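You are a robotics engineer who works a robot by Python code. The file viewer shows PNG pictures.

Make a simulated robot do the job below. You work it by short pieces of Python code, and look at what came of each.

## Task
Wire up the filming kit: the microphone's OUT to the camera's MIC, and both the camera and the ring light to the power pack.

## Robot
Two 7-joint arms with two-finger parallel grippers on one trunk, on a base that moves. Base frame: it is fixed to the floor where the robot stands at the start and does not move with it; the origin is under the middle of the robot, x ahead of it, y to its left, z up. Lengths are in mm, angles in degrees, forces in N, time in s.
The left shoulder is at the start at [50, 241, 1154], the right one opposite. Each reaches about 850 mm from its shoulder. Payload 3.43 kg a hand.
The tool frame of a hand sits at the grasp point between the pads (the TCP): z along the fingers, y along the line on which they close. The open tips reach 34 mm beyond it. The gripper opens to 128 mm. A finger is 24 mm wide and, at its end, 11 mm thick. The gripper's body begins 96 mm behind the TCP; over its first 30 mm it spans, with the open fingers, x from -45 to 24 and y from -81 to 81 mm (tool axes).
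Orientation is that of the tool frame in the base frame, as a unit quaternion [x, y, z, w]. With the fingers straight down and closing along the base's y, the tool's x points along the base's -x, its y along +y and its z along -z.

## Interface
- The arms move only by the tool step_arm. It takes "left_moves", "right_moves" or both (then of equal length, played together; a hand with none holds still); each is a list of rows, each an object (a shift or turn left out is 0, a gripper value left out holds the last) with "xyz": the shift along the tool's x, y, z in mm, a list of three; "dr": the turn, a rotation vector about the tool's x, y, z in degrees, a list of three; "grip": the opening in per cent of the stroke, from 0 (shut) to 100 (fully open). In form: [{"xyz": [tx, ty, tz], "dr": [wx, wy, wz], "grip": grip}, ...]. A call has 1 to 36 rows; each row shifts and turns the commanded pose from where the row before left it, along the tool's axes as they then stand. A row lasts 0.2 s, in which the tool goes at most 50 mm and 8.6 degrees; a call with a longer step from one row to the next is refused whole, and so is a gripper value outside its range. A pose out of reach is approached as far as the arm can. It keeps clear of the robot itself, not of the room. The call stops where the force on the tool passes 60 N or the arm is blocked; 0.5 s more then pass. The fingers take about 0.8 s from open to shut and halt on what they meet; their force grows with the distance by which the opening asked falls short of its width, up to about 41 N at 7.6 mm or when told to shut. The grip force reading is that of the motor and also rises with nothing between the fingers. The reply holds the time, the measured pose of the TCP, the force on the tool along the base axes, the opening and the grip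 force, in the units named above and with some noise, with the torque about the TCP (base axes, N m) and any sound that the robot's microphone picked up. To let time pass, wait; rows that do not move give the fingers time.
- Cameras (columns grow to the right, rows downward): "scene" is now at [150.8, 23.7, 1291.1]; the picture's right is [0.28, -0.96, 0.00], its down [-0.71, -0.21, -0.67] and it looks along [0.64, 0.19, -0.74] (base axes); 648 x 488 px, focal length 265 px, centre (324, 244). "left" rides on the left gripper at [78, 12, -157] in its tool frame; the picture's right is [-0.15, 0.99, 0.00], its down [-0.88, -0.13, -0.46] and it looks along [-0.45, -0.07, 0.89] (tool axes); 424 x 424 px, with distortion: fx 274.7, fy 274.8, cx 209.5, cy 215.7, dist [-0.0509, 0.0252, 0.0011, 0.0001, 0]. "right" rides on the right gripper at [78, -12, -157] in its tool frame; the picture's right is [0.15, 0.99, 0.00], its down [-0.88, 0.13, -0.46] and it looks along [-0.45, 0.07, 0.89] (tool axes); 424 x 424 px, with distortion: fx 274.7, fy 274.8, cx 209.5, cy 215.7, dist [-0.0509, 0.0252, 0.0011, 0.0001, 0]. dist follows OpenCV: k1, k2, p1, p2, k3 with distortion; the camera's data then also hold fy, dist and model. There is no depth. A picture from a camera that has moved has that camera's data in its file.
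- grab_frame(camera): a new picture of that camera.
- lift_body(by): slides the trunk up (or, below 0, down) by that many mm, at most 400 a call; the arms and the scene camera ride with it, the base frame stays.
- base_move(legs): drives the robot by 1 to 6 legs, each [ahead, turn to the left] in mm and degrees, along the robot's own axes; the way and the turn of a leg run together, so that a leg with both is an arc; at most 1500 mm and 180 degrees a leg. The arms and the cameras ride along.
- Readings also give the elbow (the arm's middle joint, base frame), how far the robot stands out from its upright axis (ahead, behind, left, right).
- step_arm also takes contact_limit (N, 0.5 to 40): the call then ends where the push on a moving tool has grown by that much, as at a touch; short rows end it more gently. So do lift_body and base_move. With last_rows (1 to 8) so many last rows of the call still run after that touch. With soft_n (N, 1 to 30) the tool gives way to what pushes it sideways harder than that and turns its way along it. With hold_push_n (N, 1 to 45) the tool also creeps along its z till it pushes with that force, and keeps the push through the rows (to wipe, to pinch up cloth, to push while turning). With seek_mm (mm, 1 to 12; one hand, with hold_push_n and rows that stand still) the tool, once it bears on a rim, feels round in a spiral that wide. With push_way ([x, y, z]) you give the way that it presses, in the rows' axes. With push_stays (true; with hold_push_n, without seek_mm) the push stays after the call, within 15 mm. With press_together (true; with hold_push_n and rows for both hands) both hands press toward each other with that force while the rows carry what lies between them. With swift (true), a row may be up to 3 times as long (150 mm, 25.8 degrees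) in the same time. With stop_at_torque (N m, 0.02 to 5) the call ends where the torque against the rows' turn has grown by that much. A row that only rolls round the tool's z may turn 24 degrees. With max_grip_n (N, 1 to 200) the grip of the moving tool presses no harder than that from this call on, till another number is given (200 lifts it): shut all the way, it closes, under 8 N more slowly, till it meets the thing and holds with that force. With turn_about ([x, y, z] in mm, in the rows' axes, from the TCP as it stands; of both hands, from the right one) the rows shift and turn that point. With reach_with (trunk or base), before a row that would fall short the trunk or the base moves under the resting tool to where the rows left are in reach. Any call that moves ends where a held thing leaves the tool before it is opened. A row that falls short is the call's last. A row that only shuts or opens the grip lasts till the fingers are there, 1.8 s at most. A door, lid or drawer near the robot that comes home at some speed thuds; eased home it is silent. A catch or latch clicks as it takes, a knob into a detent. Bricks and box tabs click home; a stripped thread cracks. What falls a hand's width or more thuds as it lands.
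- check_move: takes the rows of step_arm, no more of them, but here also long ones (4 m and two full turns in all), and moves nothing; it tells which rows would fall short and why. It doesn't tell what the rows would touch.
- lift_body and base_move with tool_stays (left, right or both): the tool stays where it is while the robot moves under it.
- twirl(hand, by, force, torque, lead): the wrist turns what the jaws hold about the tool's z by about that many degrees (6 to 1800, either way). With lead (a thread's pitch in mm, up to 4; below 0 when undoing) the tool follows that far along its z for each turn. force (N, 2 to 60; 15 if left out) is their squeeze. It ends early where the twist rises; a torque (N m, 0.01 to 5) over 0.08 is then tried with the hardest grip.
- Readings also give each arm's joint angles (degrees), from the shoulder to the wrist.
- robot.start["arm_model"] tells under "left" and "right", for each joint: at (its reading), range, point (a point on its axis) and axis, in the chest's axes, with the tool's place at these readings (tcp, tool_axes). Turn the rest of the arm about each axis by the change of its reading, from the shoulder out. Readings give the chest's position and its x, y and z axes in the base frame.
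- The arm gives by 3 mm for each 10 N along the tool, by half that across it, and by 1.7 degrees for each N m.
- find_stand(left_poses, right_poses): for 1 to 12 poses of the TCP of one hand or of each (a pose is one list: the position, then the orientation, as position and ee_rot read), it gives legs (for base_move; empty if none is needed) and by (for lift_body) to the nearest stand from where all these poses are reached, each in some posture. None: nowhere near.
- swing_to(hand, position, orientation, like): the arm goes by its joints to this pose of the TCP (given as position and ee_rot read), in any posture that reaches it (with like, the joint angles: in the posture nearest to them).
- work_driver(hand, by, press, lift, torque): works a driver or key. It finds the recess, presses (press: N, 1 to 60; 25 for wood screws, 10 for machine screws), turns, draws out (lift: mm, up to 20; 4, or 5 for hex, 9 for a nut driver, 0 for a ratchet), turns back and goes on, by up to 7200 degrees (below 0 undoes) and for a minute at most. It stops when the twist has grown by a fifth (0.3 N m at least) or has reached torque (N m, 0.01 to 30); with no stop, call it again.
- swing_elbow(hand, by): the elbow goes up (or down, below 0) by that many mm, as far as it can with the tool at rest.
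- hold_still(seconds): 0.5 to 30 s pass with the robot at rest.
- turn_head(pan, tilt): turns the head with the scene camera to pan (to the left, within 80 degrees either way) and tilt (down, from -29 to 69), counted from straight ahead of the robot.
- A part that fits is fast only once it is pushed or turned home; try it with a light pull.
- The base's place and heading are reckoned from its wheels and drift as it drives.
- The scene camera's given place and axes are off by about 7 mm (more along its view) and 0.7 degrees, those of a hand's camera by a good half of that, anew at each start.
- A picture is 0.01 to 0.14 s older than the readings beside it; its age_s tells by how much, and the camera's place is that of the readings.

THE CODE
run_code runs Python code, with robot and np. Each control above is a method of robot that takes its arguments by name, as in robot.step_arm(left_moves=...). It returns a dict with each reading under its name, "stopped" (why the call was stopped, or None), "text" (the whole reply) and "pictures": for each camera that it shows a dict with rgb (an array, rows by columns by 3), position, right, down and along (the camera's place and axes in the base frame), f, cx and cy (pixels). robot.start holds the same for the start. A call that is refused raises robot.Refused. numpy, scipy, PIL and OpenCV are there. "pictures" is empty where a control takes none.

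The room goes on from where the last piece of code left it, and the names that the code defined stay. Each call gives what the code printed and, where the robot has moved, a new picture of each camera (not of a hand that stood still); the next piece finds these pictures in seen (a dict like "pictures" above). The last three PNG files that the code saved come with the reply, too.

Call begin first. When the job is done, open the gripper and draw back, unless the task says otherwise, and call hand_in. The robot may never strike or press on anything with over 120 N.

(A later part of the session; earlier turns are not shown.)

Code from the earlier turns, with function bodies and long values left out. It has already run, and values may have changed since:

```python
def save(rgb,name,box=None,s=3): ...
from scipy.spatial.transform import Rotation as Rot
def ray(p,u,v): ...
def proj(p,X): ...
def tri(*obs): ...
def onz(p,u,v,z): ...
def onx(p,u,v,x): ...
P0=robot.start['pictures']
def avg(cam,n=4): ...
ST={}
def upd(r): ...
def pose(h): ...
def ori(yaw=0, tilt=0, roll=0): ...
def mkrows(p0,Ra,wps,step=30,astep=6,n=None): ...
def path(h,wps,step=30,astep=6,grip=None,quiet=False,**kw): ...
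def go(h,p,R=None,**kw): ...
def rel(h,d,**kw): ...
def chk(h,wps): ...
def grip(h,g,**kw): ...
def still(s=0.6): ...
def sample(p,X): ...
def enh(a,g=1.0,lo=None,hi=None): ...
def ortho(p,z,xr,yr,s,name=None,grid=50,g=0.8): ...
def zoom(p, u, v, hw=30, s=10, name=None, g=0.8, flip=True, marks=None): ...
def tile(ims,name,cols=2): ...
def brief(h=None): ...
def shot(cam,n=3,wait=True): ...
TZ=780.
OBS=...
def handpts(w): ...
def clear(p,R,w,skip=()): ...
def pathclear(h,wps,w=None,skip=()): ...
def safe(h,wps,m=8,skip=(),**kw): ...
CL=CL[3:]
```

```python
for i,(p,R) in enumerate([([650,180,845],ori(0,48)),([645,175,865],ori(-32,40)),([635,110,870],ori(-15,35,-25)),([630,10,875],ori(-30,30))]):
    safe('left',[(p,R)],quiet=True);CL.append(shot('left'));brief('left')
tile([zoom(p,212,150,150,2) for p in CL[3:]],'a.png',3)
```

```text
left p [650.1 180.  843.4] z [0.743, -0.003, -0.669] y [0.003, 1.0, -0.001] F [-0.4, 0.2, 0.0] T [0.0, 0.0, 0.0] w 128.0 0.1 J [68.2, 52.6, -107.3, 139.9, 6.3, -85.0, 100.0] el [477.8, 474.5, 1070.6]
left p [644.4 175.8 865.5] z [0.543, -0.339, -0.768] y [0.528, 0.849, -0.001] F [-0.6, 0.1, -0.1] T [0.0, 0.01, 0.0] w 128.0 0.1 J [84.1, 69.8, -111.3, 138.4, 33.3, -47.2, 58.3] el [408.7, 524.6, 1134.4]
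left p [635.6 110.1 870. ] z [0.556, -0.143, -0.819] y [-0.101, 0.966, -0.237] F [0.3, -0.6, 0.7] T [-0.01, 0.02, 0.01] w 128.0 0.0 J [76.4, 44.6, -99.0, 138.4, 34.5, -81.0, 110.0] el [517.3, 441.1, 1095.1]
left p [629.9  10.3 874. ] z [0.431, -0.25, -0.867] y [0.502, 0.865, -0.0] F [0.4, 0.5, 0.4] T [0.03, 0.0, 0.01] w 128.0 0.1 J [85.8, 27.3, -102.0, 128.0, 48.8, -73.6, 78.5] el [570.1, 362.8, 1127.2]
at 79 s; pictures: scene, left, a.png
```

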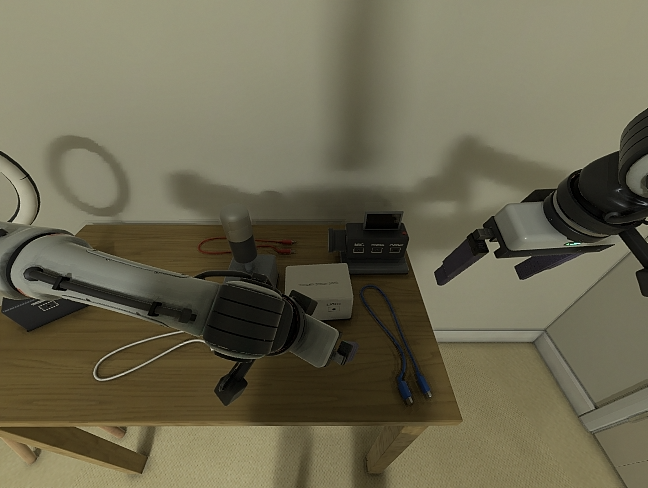

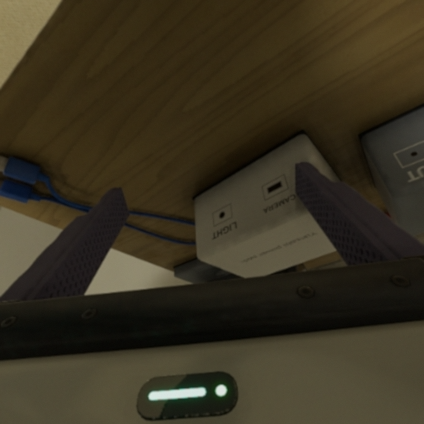

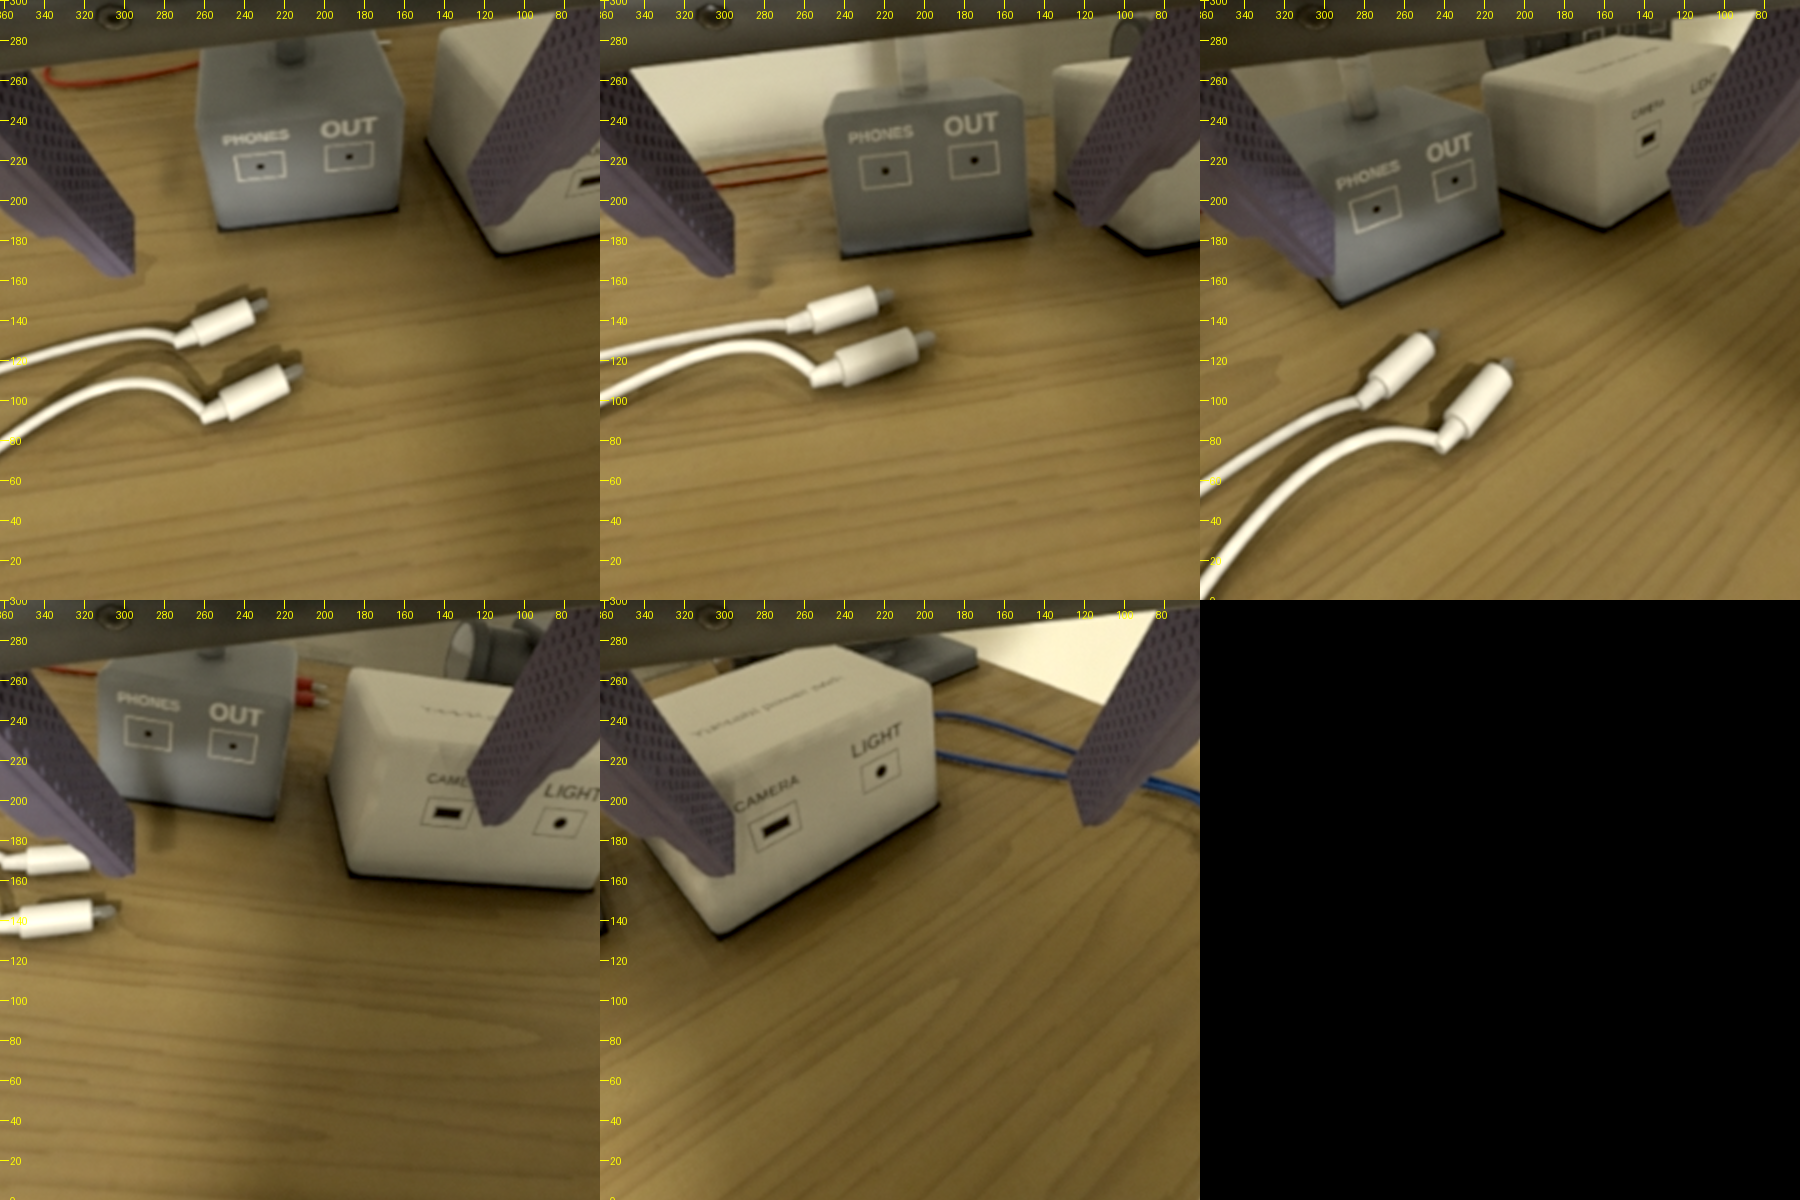

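```python
from scipy.optimize import least_squares
from scipy import ndimage as ndi
def blob(p,u,v,r=4,ru=None):
    g=np.asarray(p['rgb'],float).mean(2);ru=ru or r
    for it in range(4):
        U,V=np.meshgrid(np.arange(-ru,ru+.01,.25)+u,np.arange(-r,r+.01,.25)+v)
        a=ndi.map_coordinates(g,[V,U],order=3,mode='nearest');bg=np.percentile(a,70);lo=a.min()
        w=np.clip((bg-a)/(bg-lo)-0.35,0,None);u,v=(w*U).sum()/w.sum(),(w*V).sum()/w.sum()
    return np.array([u,v])
def px(k,x,y): return (362-(x%600)/2,300-(y%600)/2)
init={0:{'mo':(170,752),'pc':(401,785)},1:{'mo':(618,833),'pc':(883,805),'pl':(1004,777)},2:{'mo':(1363,820),'mp':(1277,859),'pc':(1587,759),'pl':(1682,707)},
3:{'mp':(260,167),'mo':(349,157)},4:{'mp':(885,171),'mo':(974,160)},5:{'mp':(1376,209),'mo':(1455,180),'pc':(1648,139)},6:{'mp':(148,733),'mo':(233,746),'pc':(447,812),'pl':(560,823)},7:{'pc':(776,826),'pl':(881,771)}}
OBSV=[]
for k,d in init.items():
    for n,(x,y) in d.items():
        u,v=px(k,x,y);uv=blob(CL[k],u,v,6 if n=='pc' else 4.5,10 if n=='pc' else 4.5);OBSV.append((CL[k],n,uv))
def corr(p,c):
    # c: shift(3) & rotvec(3,deg) in the camera's own axes
    M=np.array([p['right'],p['down'],p['along']]).T
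    u_,s_,vt=np.linalg.svd(M);M=u_@vt
    q=dict(p);q['position']=p['position']+M@c[:3];M2=M@Rot.from_rotvec(c[3:6],degrees=True).as_matrix()
    q['right'],q['down'],q['along']=M2.T;return q
NOM={'left':(np.array([78,12,-157.]),np.array([[-0.1465,0.9892,0],[-0.8802,-0.1303,-0.4563],[-0.4514,-0.0668,0.8898]]))}
def fromtcp(p):
    h=p['cam'];q=dict(p);t,M=NOM[h];q['position']=p[h+'_p']+p[h+'_R'].apply(t);q['right'],q['down'],q['along']=p[h+'_R'].apply(M);return q
def ba(obs,src=lambda p:p,cams=('left',),prior=True):
    names=sorted({n for _,n,_ in obs});X0=[tri(*[(p,*uv) for p,m,uv in obs if m==n])[0] for n in names]
    nc=len(cams)
    def f(x):
        r=[(proj(corr(src(p),x[6*cams.index(p['cam']):][:6]),x[6*nc+3*names.index(n):][:3])[0]-uv) for p,n,uv in obs]
        r=np.concatenate(r)
        return np.concatenate([r,x[:6*nc]/np.tile([4,4,4,.5,.5,.5],nc)*0.3])
    s=least_squares(f,np.concatenate([np.zeros(6*nc),np.ravel(X0)]))
    res=s.fun[:-6*nc].reshape(-1,2);cov=np.linalg.inv(s.jac.T@s.jac)*max(res.std(),0.1)**2
    print('rms',res.std().round(3),'c',np.round(s.x[:6*nc],2).tolist(),'sd',np.round(np.sqrt(np.diag(cov))[:6*nc],2).tolist())
    X={n:s.x[6*nc+3*i:][:3] for i,n in enumerate(names)};print(X)
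    return s.x[:6*nc],X,res
c1,X1,res=ba(OBSV);print(np.round(res,2).tolist())
c2,X2,res=ba(OBSV,fromtcp)
for p in CL:
    Ri=p['left_R'].inv();print(Ri.apply(p['position']-p['left_p']),fromtcp(p)['position']-p['position'])
```

```text
rms 0.578 c [1.55, -1.09, -1.44, -0.43, -0.25, -0.74] sd [1.78, 2.06, 0.82, 0.37, 0.36, 0.17]
{'mo': array([738.6, 139.8, 823.8]), 'mp': array([738.5, 184. , 824. ]), 'pc': array([699.5,  33. , 824.5]), 'pl': array([702. , -25.4, 826.3])}
[[1.36, 0.95], [1.73, 0.83], [-0.04, -1.0], [-0.85, -0.74], [-0.01, -0.12], [-0.44, 0.83], [0.47, 0.0], [-0.52, 0.49], [-0.06, 0.4], [-0.43, -0.72], [-0.39, -0.48], [0.03, -0.21], [-0.25, -0.46], [0.4, 0.13], [0.67, -0.0], [0.4, -0.45], [-0.58, 0.41], [-0.83, 0.21], [-0.33, -0.02], [0.08, 0.06], [-0.56, 0.2], [0.0, -0.27]]
rms 0.563 c [-0.34, 6.52, -1.24, 0.7, 0.29, -0.37] sd [1.75, 2.03, 0.79, 0.37, 0.35, 0.16]
{'mo': array([738.8, 141.1, 825.4]), 'mp': array([741.4, 184.7, 824.9]), 'pc': array([700.7,  34.2, 825.4]), 'pl': array([706.7, -26.9, 824.7])}
[  77.     9.  -158.8] [-0.4  3.  -2.1]
[  75.2   11.5 -157.9] [-1.   0.8 -2.8]
[  76.8   10.5 -158.2] [ 0.1  1.8 -1.3]
[  78.7   11.1 -157.9] [ 1.   0.9 -0.6]
[  75.9   11.5 -157.1] [-1.3  0.5 -1.6]
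[  77.7   10.8 -157.2] [ 0.6  1.1 -0.3]
[  78.1   12.5 -158.2] [ 0.8 -0.6 -0.8]
[  77.4   11.7 -158.4] [ 0.4  0.2 -1.5]
at 79 s; pictures: none, as the robot has not moved
```

```python
p=CL[4];q=fromtcp(p)
def tp(p,pts): return p[p['cam']+'_p']+p[p['cam']+'_R'].apply(pts)
m=proj(q,tp(p,[(x,y,34) for x in(-12,12) for y in(-64,64,-75,75)]));print(m)
ims=[zoom(p,118,200,35,8,marks=m,g=0.6),zoom(p,305,178,35,8,marks=m,g=0.6)]
tile(ims,'a.png')
safe('left',[([640,200,900],ori(-10,30)),([700,370,920],ori(0,30)),([850,370,900],ori(-15,35))],grip=60)
L6=shot('left')
zoom(L6,212,150,200,3,'b.png')
```

```text
[[130.9 218.2]
 [294.8 196.3]
 [117.5 220. ]
 [309.3 194.4]
 [122.1 190.2]
 [294.5 165.9]
 [108.1 192.2]
 [309.8 163.8]]
left p [848.5 367.  903. ] z [0.558, -0.149, -0.817] y [0.255, 0.967, -0.002] F [0.2, 0.2, -0.3] T [0.0, 0.02, -0.02] w 76.8 0.1 J [88.7, 63.9, -99.7, 88.5, 81.8, -44.6, 14.0] el [445.0, 510.8, 1152.9]
at 84 s; pictures: scene, left, a.png, b.png
```

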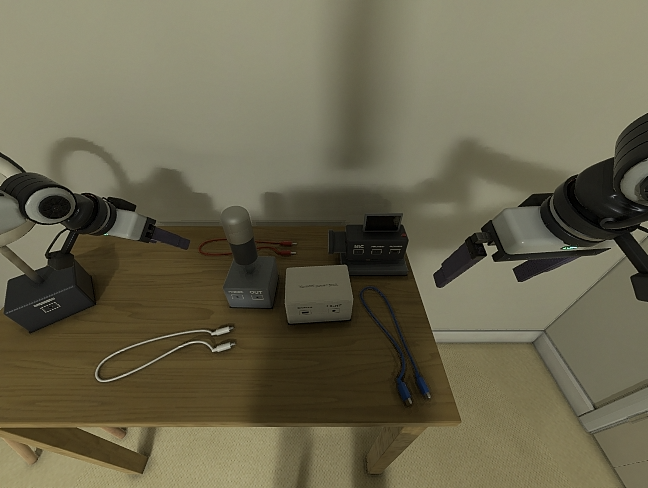

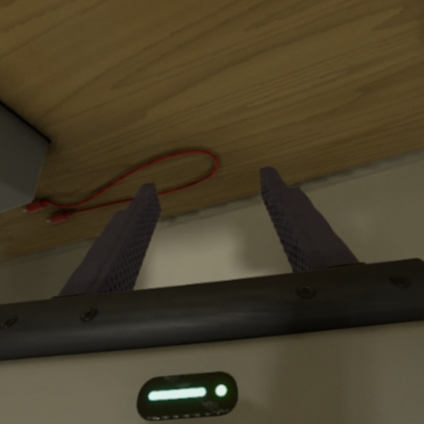

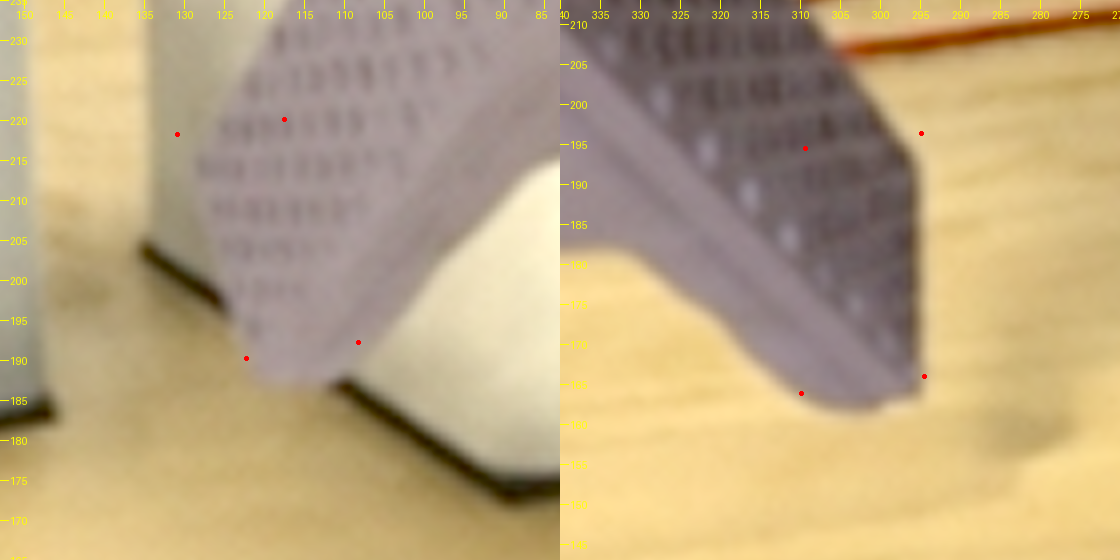

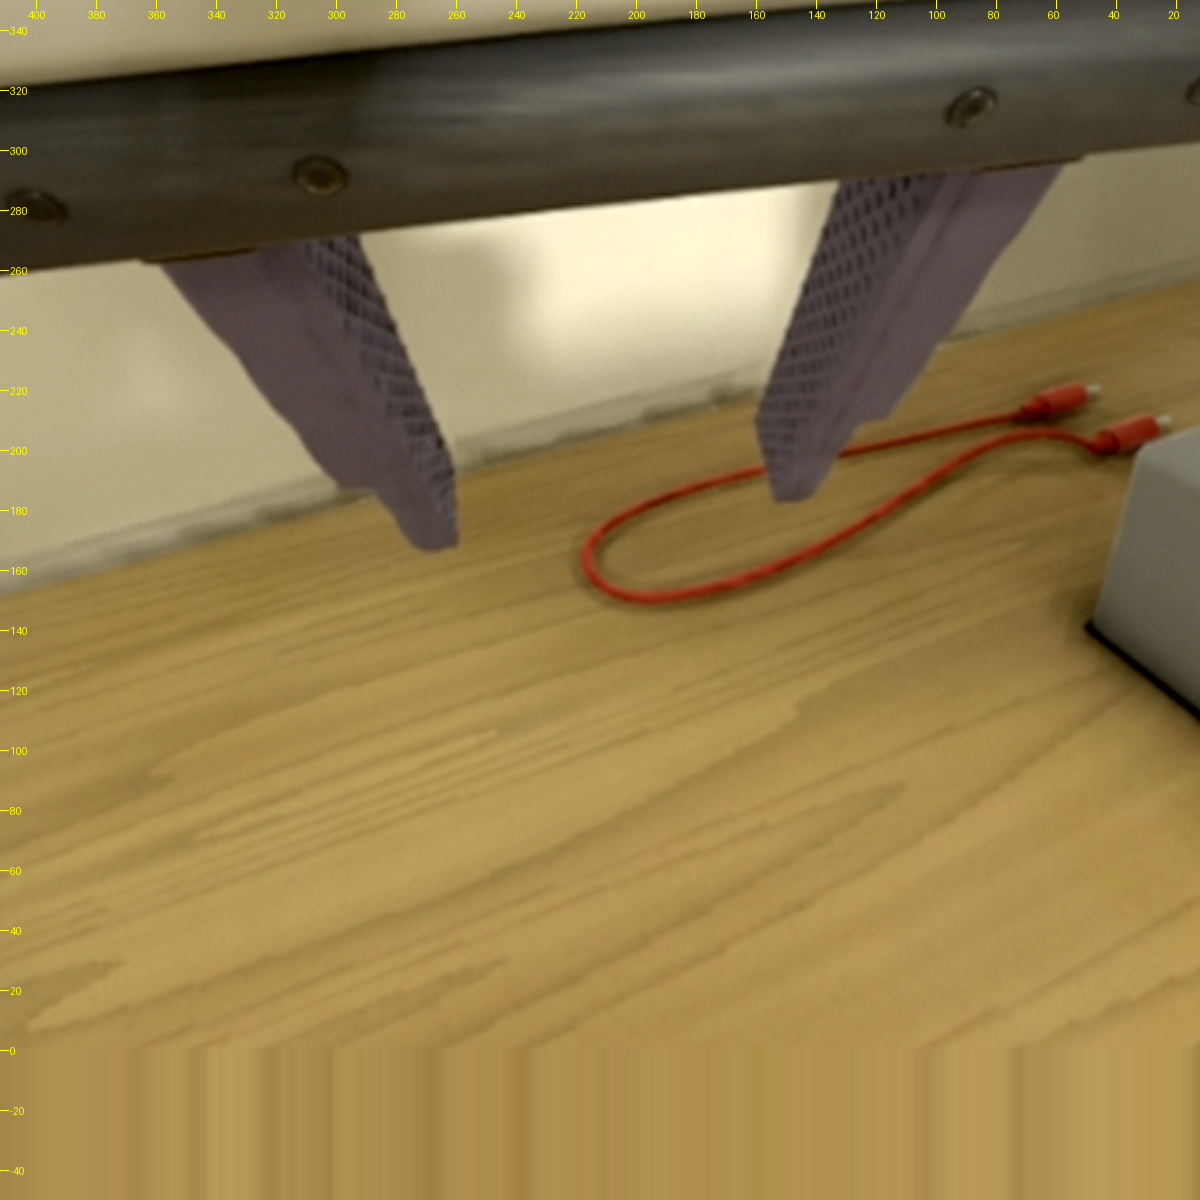

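```python
FING={'left':[((-12,-64,34),(128.3,214.3)),((12,-64,34),(121.3,187.7)),((-12,64,34),(295.3,192)),((12,64,34),(295,163))]}
def toolcam(h):
    t,M=NOM[h];return dict(position=t,right=M[0],down=M[1],along=M[2],f=274.7,fy=274.8,cx=209.5,cy=215.7,dist=P0[h]['dist'])
def ba2(obs,cams):
    names=sorted({n for _,n,_ in obs});X0=[tri(*[(p,*uv) for p,m,uv in obs if m==n])[0] for n in names];nc=len(cams)
    def f(x):
        r=[(proj(corr(fromtcp(p),x[6*cams.index(p['cam']):][:6]),x[6*nc+3*names.index(n):][:3])[0]-uv) for p,n,uv in obs]
        for i,h in enumerate(cams): r+=[(proj(corr(toolcam(h),x[6*i:][:6]),X)[0]-uv)*0.7 for X,uv in FING[h]]
        return np.concatenate(r+[x[:6*nc]/np.tile([3,3,3,.4,.4,.4],nc)*0.6])
    s=least_squares(f,np.concatenate([np.zeros(6*nc),np.ravel(X0)]));res=s.fun[:-6*nc].reshape(-1,2)
    X={n:s.x[6*nc+3*i:][:3] for i,n in enumerate(names)}
    print('rms',res.std().round(3),np.round(s.x[:6*nc],2).tolist(),X);return s.x[:6*nc],X,res
c,X,res=ba2(OBSV,['left']);print(res[-4:])
CAL={'left':c}
def C(p): return corr(fromtcp(p),CAL[p['cam']])
A=onz(C(L6),216.5,163,782);print(A, tri((C(L6),216.5,163),(C(CL[3]),341,262)))
ortho(C(L6),783,(850,1050),(50,420),3,'a.png',grid=25)
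chk('left',[(A+[-10,0,45],ori(0,22))])
```

```text
rms 0.628 [-0.39, 3.03, 0.23, 0.14, 0.22, -0.2] {'mo': array([739.2, 140.5, 824.3]), 'mp': array([741.5, 184.2, 823.9]), 'pc': array([700.5,  34.1, 824.2]), 'pl': array([706.9, -27.1, 823.4])}
[[ 1.3  0.3]
 [ 0.2 -0.9]
 [-0.7  0.9]
 [-0.6 -0.2]]
[953.1 346.9 782. ] (array([942.5, 350.7, 783.8]), array([5.6, 5.6]))
every row is in reach
at 84 s; pictures: scene, a.png
```

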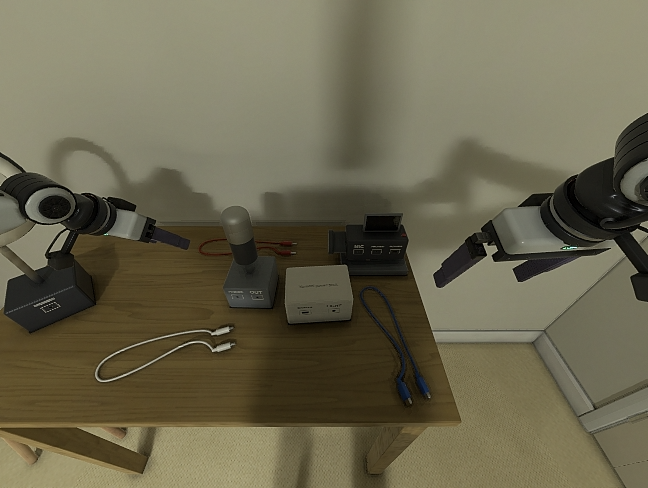

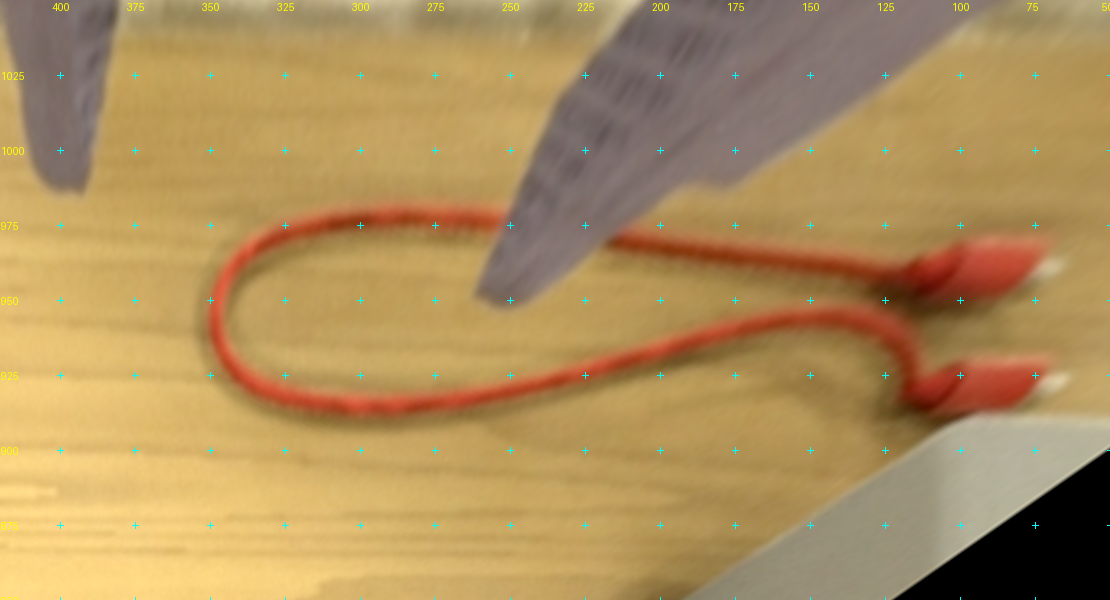

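```python
def tcp_for(tip,R,d=34,x=0): return np.array(tip,float)-R.apply([x,0,d])
def lowest(h):
    p,R=pose(h);w=ST[h+'_grip_width']
    return min((p+R.apply([x,y,34]))[2] for x in(-12,12) for y in(-w/2-5,w/2+5))
R=ori(0,22)
safe('left',[(tcp_for([946,348,810],R),R)],grip=22)
L7=shot('left')
print(tri((C(L6),216.5,163),(C(L7),*proj(C(L7),[946,348,782])[0])))
ortho(C(L7),782,(880,1010),(260,420),5,'a.png',grid=20)
```

```text
left p [934.7 351.5 839.4] z [0.371, -0.006, -0.929] y [0.003, 1.0, -0.006] F [-0.4, 0.2, -0.3] T [0.0, 0.01, 0.01] w 28.2 0.1 J [84.3, 33.1, -100.9, 44.7, 92.0, -55.5, 13.2] el [555.8, 390.2, 1124.8]
(array([937.3, 350.1, 794.1]), array([1.3, 1.3]))
at 86 s; pictures: scene, left, a.png
```

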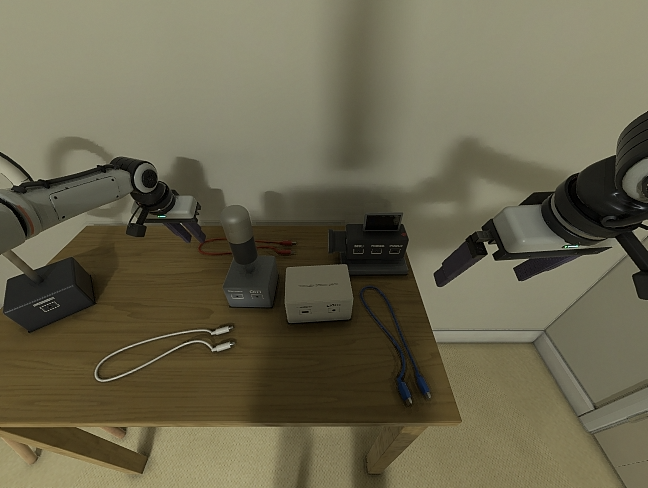

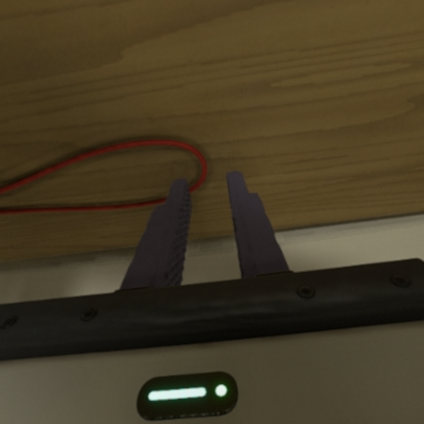

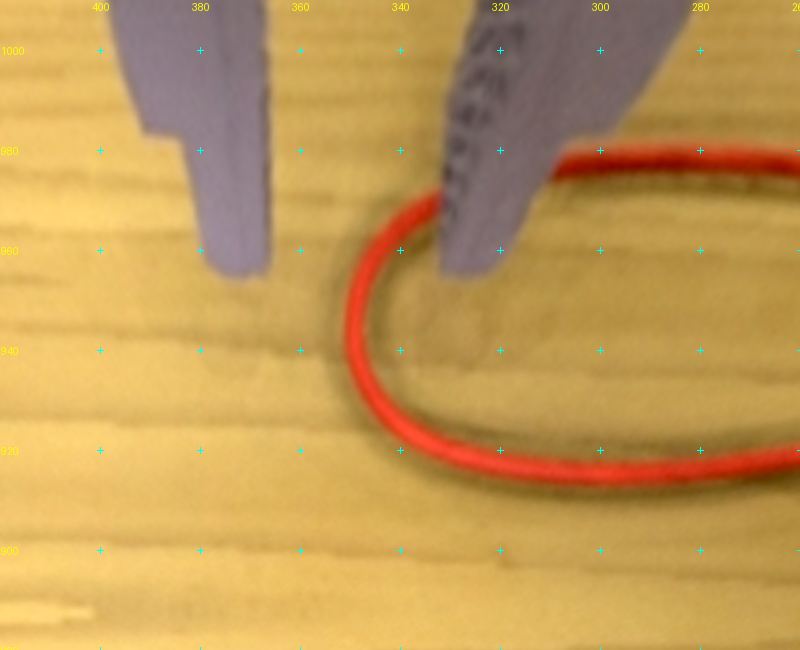

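```python
rel('left',[2,-2,-15],step=5,contact_limit=4)
rel('left',[0,0,-20],step=1.2,contact_limit=3)
still();brief('left');print('lowest',lowest('left'))
```

```text
left p [936.4 347.4 823.2] z [0.371, -0.007, -0.929] y [0.005, 1.0, -0.005] F [0.1, -0.3, -0.4] T [0.02, 0.01, -0.02] w 28.2 0.1 J [82.3, 31.6, -100.4, 42.3, 91.8, -54.1, 12.3] el [560.4, 386.7, 1114.9]
left p [936.9 348.5 815. ] z [0.371, -0.005, -0.929] y [0.005, 1.0, -0.003] F [-0.7, -0.3, 0.2] T [0.03, 0.04, 0.02] w 28.2 0.0 J [81.4, 30.9, -99.9, 40.9, 91.8, -53.6, 11.7] el [563.6, 382.0, 1111.1]
  >> ["stopped in row 10 (left hand): the force on the tool changed by as much as was asked; the commanded pose now lies on the row's line, as far along as the tool got"]
left p [936.9 348.5 815. ] z [0.371, -0.007, -0.929] y [0.005, 1.0, -0.005] F [0.4, 0.8, -0.7] T [0.0, 0.02, 0.0] w 28.2 0.0 J [81.4, 30.9, -99.9, 40.9, 91.8, -53.6, 11.7] el [561.4, 380.8, 1110.8]
lowest 778.8771695241676
at 90 s; pictures: scene, left
```

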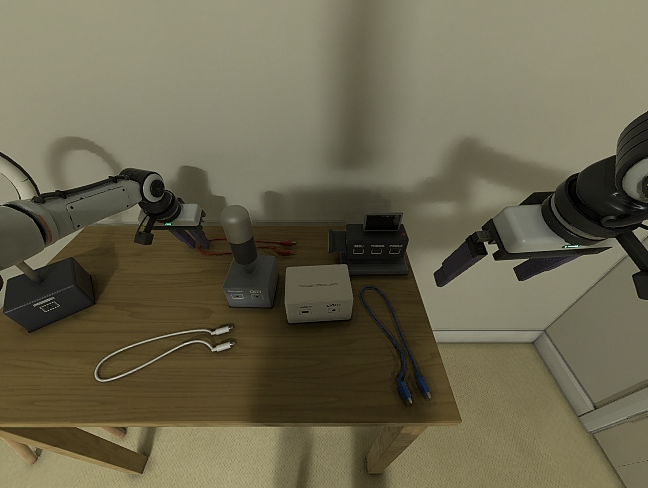

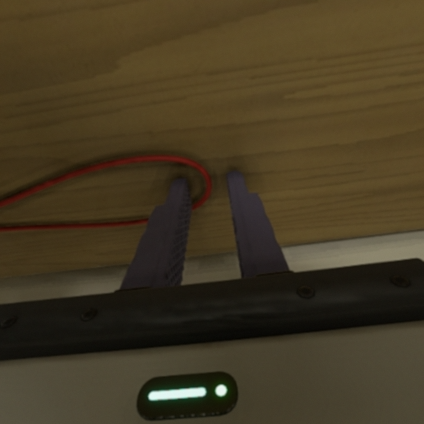

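```python
TZ=778.7
grip('left',0,max_grip_n=15)
rel('left',[-10,15,20],step=8)
```

```text
left p [937.4 348.2 816.4] z [0.371, -0.005, -0.929] y [0.005, 1.0, -0.003] F [0.8, -0.1, -0.3] T [0.01, -0.02, -0.02] w 3.0 18.8 J [81.4, 30.9, -99.9, 41.1, 91.7, -53.6, 11.9] el [561.4, 380.8, 1110.8]
left p [927.7 363.8 835.3] z [0.371, -0.005, -0.929] y [0.005, 1.0, -0.003] F [0.6, -1.0, -0.4] T [-0.04, -0.01, -0.02] w 3.0 18.3 J [83.6, 35.7, -99.9, 47.4, 90.5, -55.1, 13.5] el [548.9, 403.0, 1124.5]
at 94 s; pictures: scene, left
```

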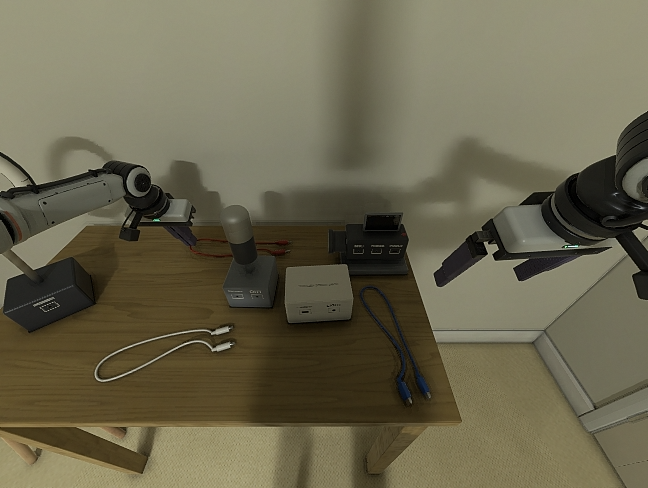

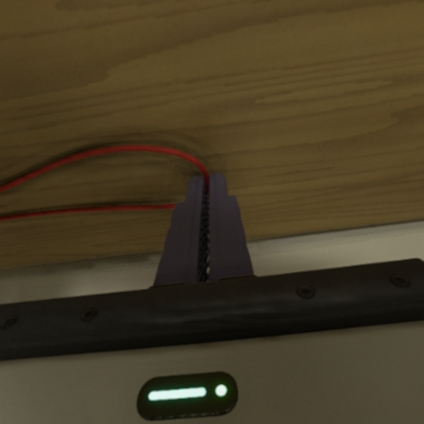

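```python
safe('left',[([890,410,837],ori(8,22)),([770,405,837],ori(28,20))],step=12,astep=2)
```

```text
left p [768.5 404.  837. ] z [0.305, 0.161, -0.939] y [-0.467, 0.884, -0.0] F [0.1, 0.7, -0.5] T [0.01, -0.01, 0.0] w 3.3 17.8 J [87.8, 63.0, -105.4, 95.5, 67.7, -64.2, 68.5] el [447.4, 507.3, 1150.3]
at 97 s; pictures: scene, left
```

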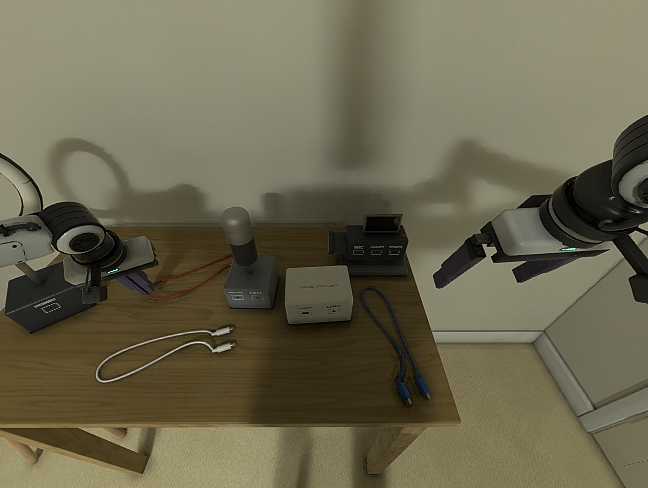

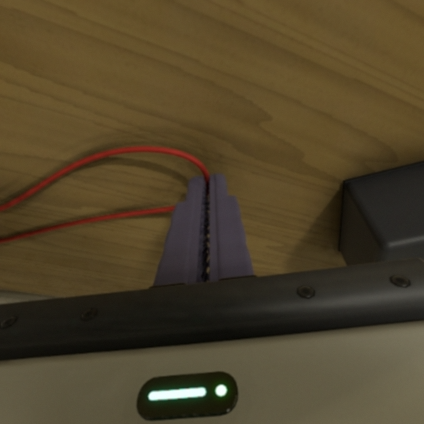

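```python
safe('left',[([680,430,840],ori(42,18)),([590,460,840],ori(55,15))],step=12,astep=2)
r=upd(robot.turn_head(pan=20,tilt=48))
```

```text
Traceback (most recent call last):
  File "code28", line 2, in <module>
    safe('left',[([680,430,840],ori(42,18)),([590,460,840],ori(55,15))],step=12,astep=2)
    ~~~~^^^^^^^^^^^^^^^^^^^^^^^^^^^^^^^^^^^^^^^^^^^^^^^^^^^^^^^^^^^^^^^^^^^^^^^^^^^^^^^^
  File "code19", line 41, in safe
    if min(c.values())<m: raise Exception(f'too near {c}')
                          ^^^^^^^^^^^^^^^^^^^^^^^^^^^^^^^^
Exception: too near {'ring': 7.6, 'table': 21.2, 'ringbase': 60.3}
at 97 s; pictures: none, as the robot has not moved
```

```python
safe('left',[([670,410,840],ori(42,18)),([585,445,840],ori(52,15))],step=12,astep=2)
r=upd(robot.turn_head(pan=20,tilt=48))
```

```text
left p [585.7 445.4 841.5] z [0.151, 0.202, -0.968] y [-0.791, 0.612, 0.005] F [-0.1, -1.1, 0.2] T [0.01, 0.0, -0.01] w 3.3 18.2 J [87.0, 90.8, -105.1, 124.8, 64.3, -75.3, 91.7] el [300.5, 549.7, 1151.3]
at 102 s; pictures: scene, left
```

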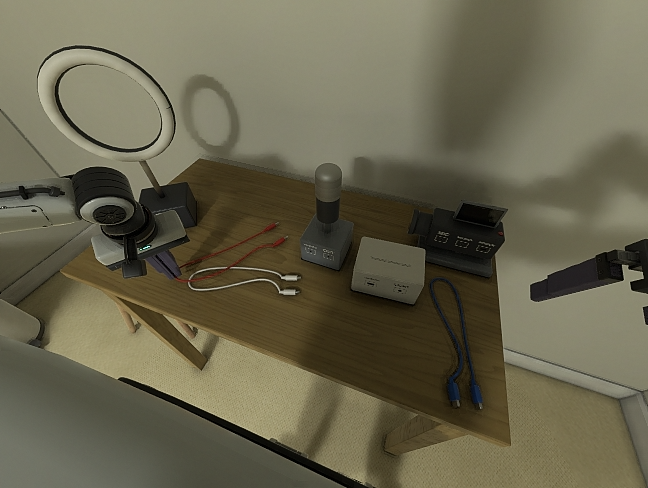

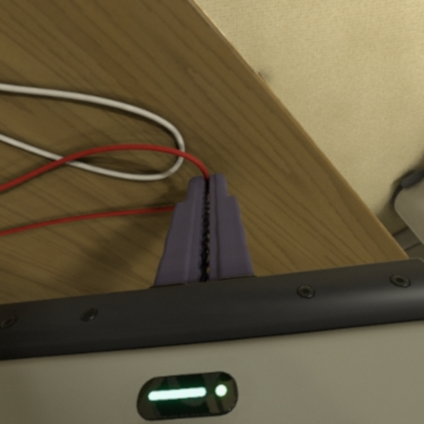

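```python
rel('left',[0,0,-20],step=4,contact_limit=3)
grip('left',20)
rel('left',[0,0,50],step=15)
S4=shot('scene')
print(onz(S4,272,227,797),onz(S4,278,241,797))
safe('left',[([680,380,890],ori(10,22)),([760,315,870],ori(-30,22))],grip=50)
L8=shot('left')
zoom(L8,212,180,100,5,'a.png')
ortho(C(L8),786,(700,880),(220,400),5,'b.png',grid=20)
```

```text
left p [585.5 445.2 820.1] z [0.16, 0.205, -0.966] y [-0.791, 0.612, -0.002] F [0.6, -0.2, 0.0] T [-0.02, 0.03, 0.02] w 3.3 17.8 J [84.3, 89.6, -106.9, 123.9, 61.0, -71.9, 94.0] el [308.8, 550.8, 1150.0]
left p [586.  445.5 819.9] z [0.16, 0.205, -0.966] y [-0.791, 0.612, -0.002] F [-0.3, -0.1, 1.0] T [0.01, 0.01, 0.02] w 26.0 0.0 J [84.3, 89.5, -106.9, 123.8, 61.0, -71.9, 94.0] el [308.8, 550.8, 1150.0]
left p [585.9 444.9 870.8] z [0.16, 0.205, -0.966] y [-0.791, 0.612, -0.002] F [0.7, 0.4, 0.2] T [0.0, -0.02, 0.02] w 26.0 0.0 J [88.3, 92.3, -100.5, 126.9, 67.3, -80.0, 90.4] el [296.7, 551.0, 1152.8]
[817.2 331.  797. ] [776.8 293.  797. ]
left p [759.6 313.6 868.9] z [0.32, -0.186, -0.929] y [0.503, 0.864, 0.0] F [1.2, 0.2, -0.4] T [0.02, -0.03, -0.02] w 63.9 0.1 J [86.4, 65.5, -97.9, 100.9, 83.8, -57.7, 6.7] el [432.8, 515.4, 1146.5]
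at 111 s; pictures: scene, left, a.png, b.png
```

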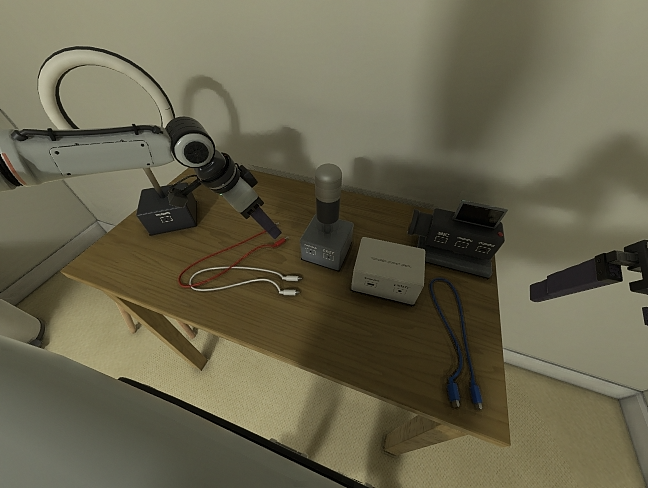

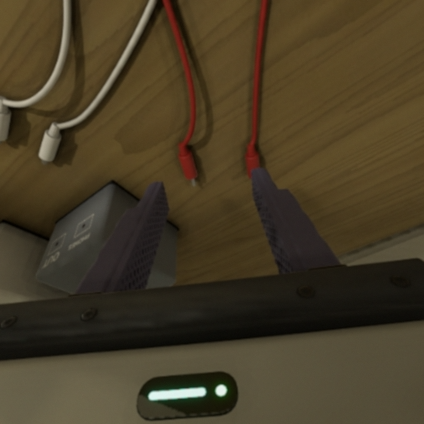

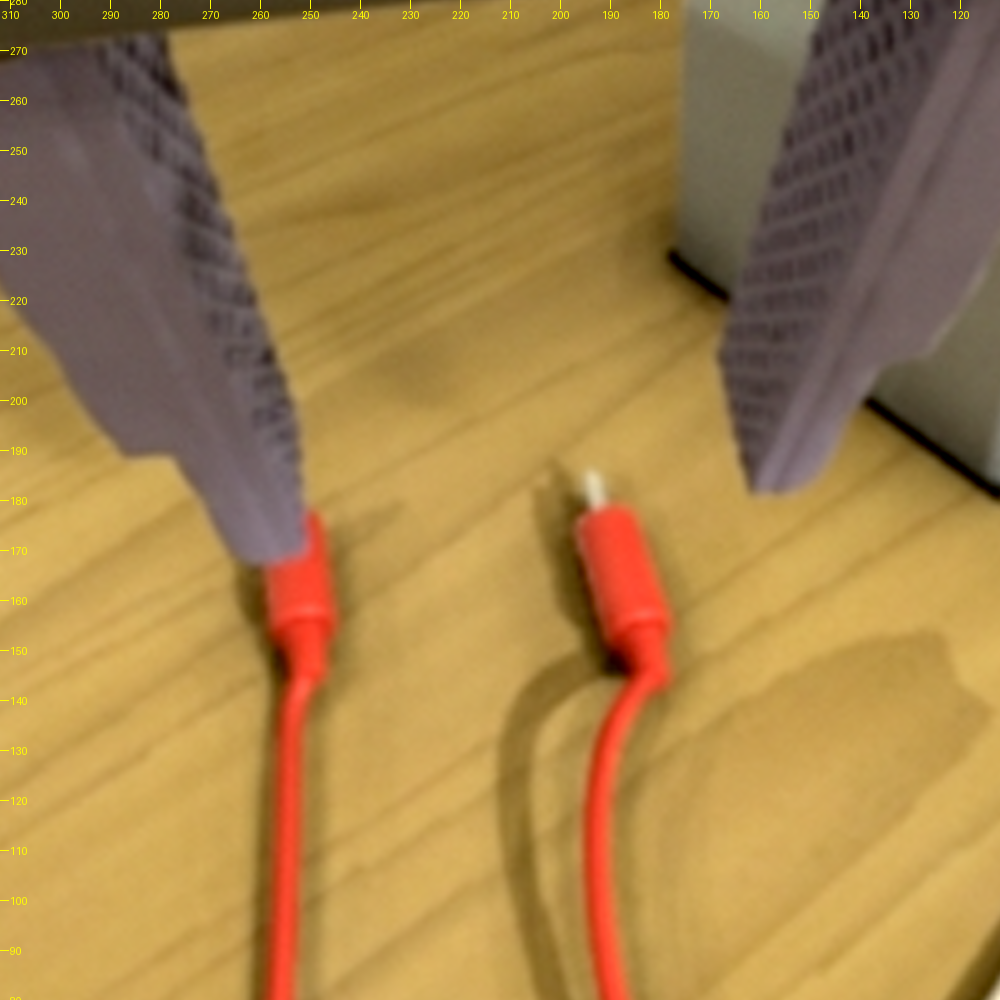

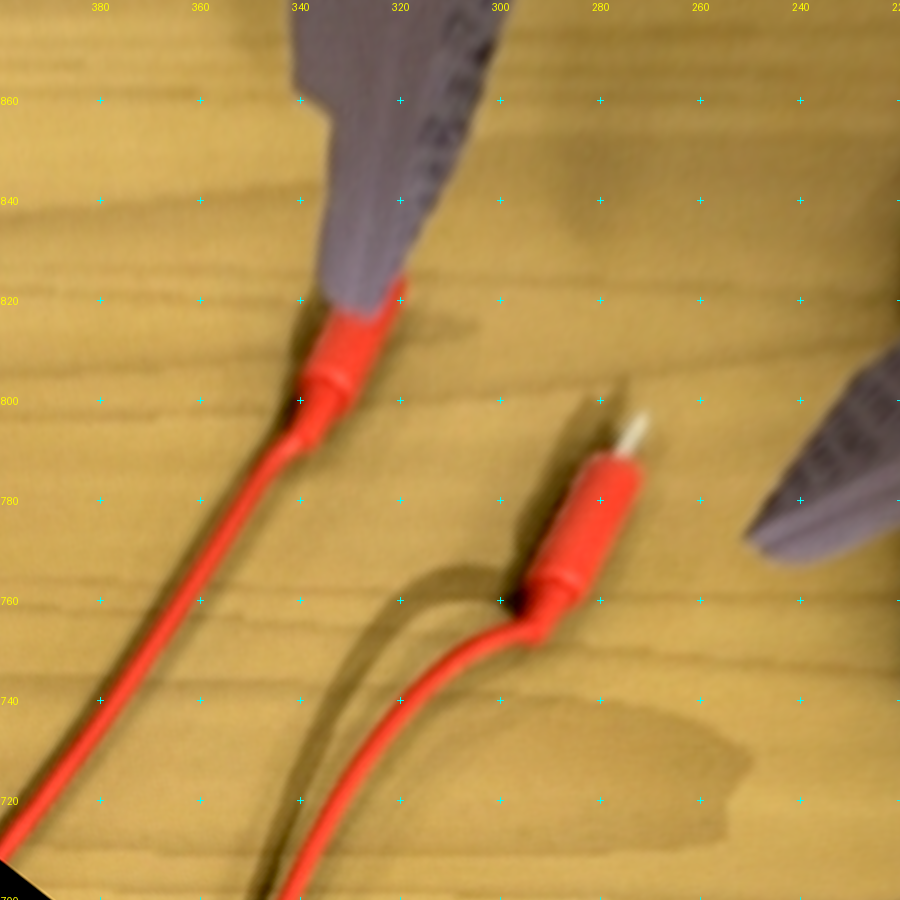

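```python
CR=[]
poses=[([780,-150,900],ori(0,22)),([780,-165,865],ori(0,48)),([775,-190,880],ori(30,38)),([775,-130,900],ori(-10,35,25)),([640,-30,870],ori(0,30)),([630,-60,865],ori(35,42))]
for i,(p,R) in enumerate(poses):
    wps=[(p,R)] if i!=4 else [([700,-130,930],ori(0,30)),([640,-60,920],ori(0,30)),(p,R)]
    safe('right',wps,quiet=True);CR.append(shot('right'));brief('right')
tile([zoom(p,212,150,150,2) for p in CR],'a.png',3)
```

```text
right p [ 782.6 -147.5  901.7] z [0.373, 0.003, -0.928] y [-0.004, 1.0, 0.001] F [0.0, -0.3, -0.5] T [-0.01, -0.01, -0.01] w 127.7 0.1 J [90.8, 35.9, -97.5, 100.5, -111.0, 73.9, -111.7] el [546.7, -410.5, 1158.6]
right p [ 779.8 -166.6  863.4] z [0.742, -0.009, -0.67] y [0.007, 1.0, -0.006] F [-0.1, -0.5, -0.4] T [0.0, 0.0, 0.0] w 127.7 0.1 J [81.7, 42.6, -107.0, 116.7, -156.9, 69.7, -85.3] el [522.6, -439.5, 1115.4]
right p [ 774.5 -189.1  879.8] z [0.537, 0.313, -0.783] y [-0.503, 0.864, 0.0] F [0.5, 0.6, -0.1] T [-0.03, 0.0, -0.02] w 127.7 0.1 J [97.0, 55.1, -116.3, 112.0, -121.2, 37.2, -136.6] el [474.8, -485.2, 1171.1]
right p [ 774.1 -130.1  900.5] z [0.562, -0.096, -0.822] y [0.497, 0.833, 0.242] F [-0.1, -0.2, -0.1] T [-0.01, 0.0, 0.0] w 127.7 0.1 J [88.7, 32.2, -100.3, 109.1, -130.0, 80.1, -61.6] el [559.3, -391.4, 1148.9]
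right p [640.2 -29.3 870.3] z [0.502, -0.004, -0.865] y [0.003, 1.0, -0.003] F [0.2, 0.0, -0.4] T [0.0, 0.01, -0.01] w 127.7 0.0 J [90.2, 16.3, -106.4, 122.3, -127.5, 86.4, -68.6] el [587.2, -313.1, 1152.4]
right p [631.9 -60.4 864.4] z [0.55, 0.383, -0.742] y [-0.571, 0.821, 0.001] F [0.1, 0.0, -0.3] T [0.01, -0.01, 0.0] w 127.7 0.1 J [92.9, 39.4, -121.7, 137.1, -157.4, 58.2, -92.3] el [531.1, -427.5, 1156.3]
at 125 s; pictures: scene, right, a.png
```

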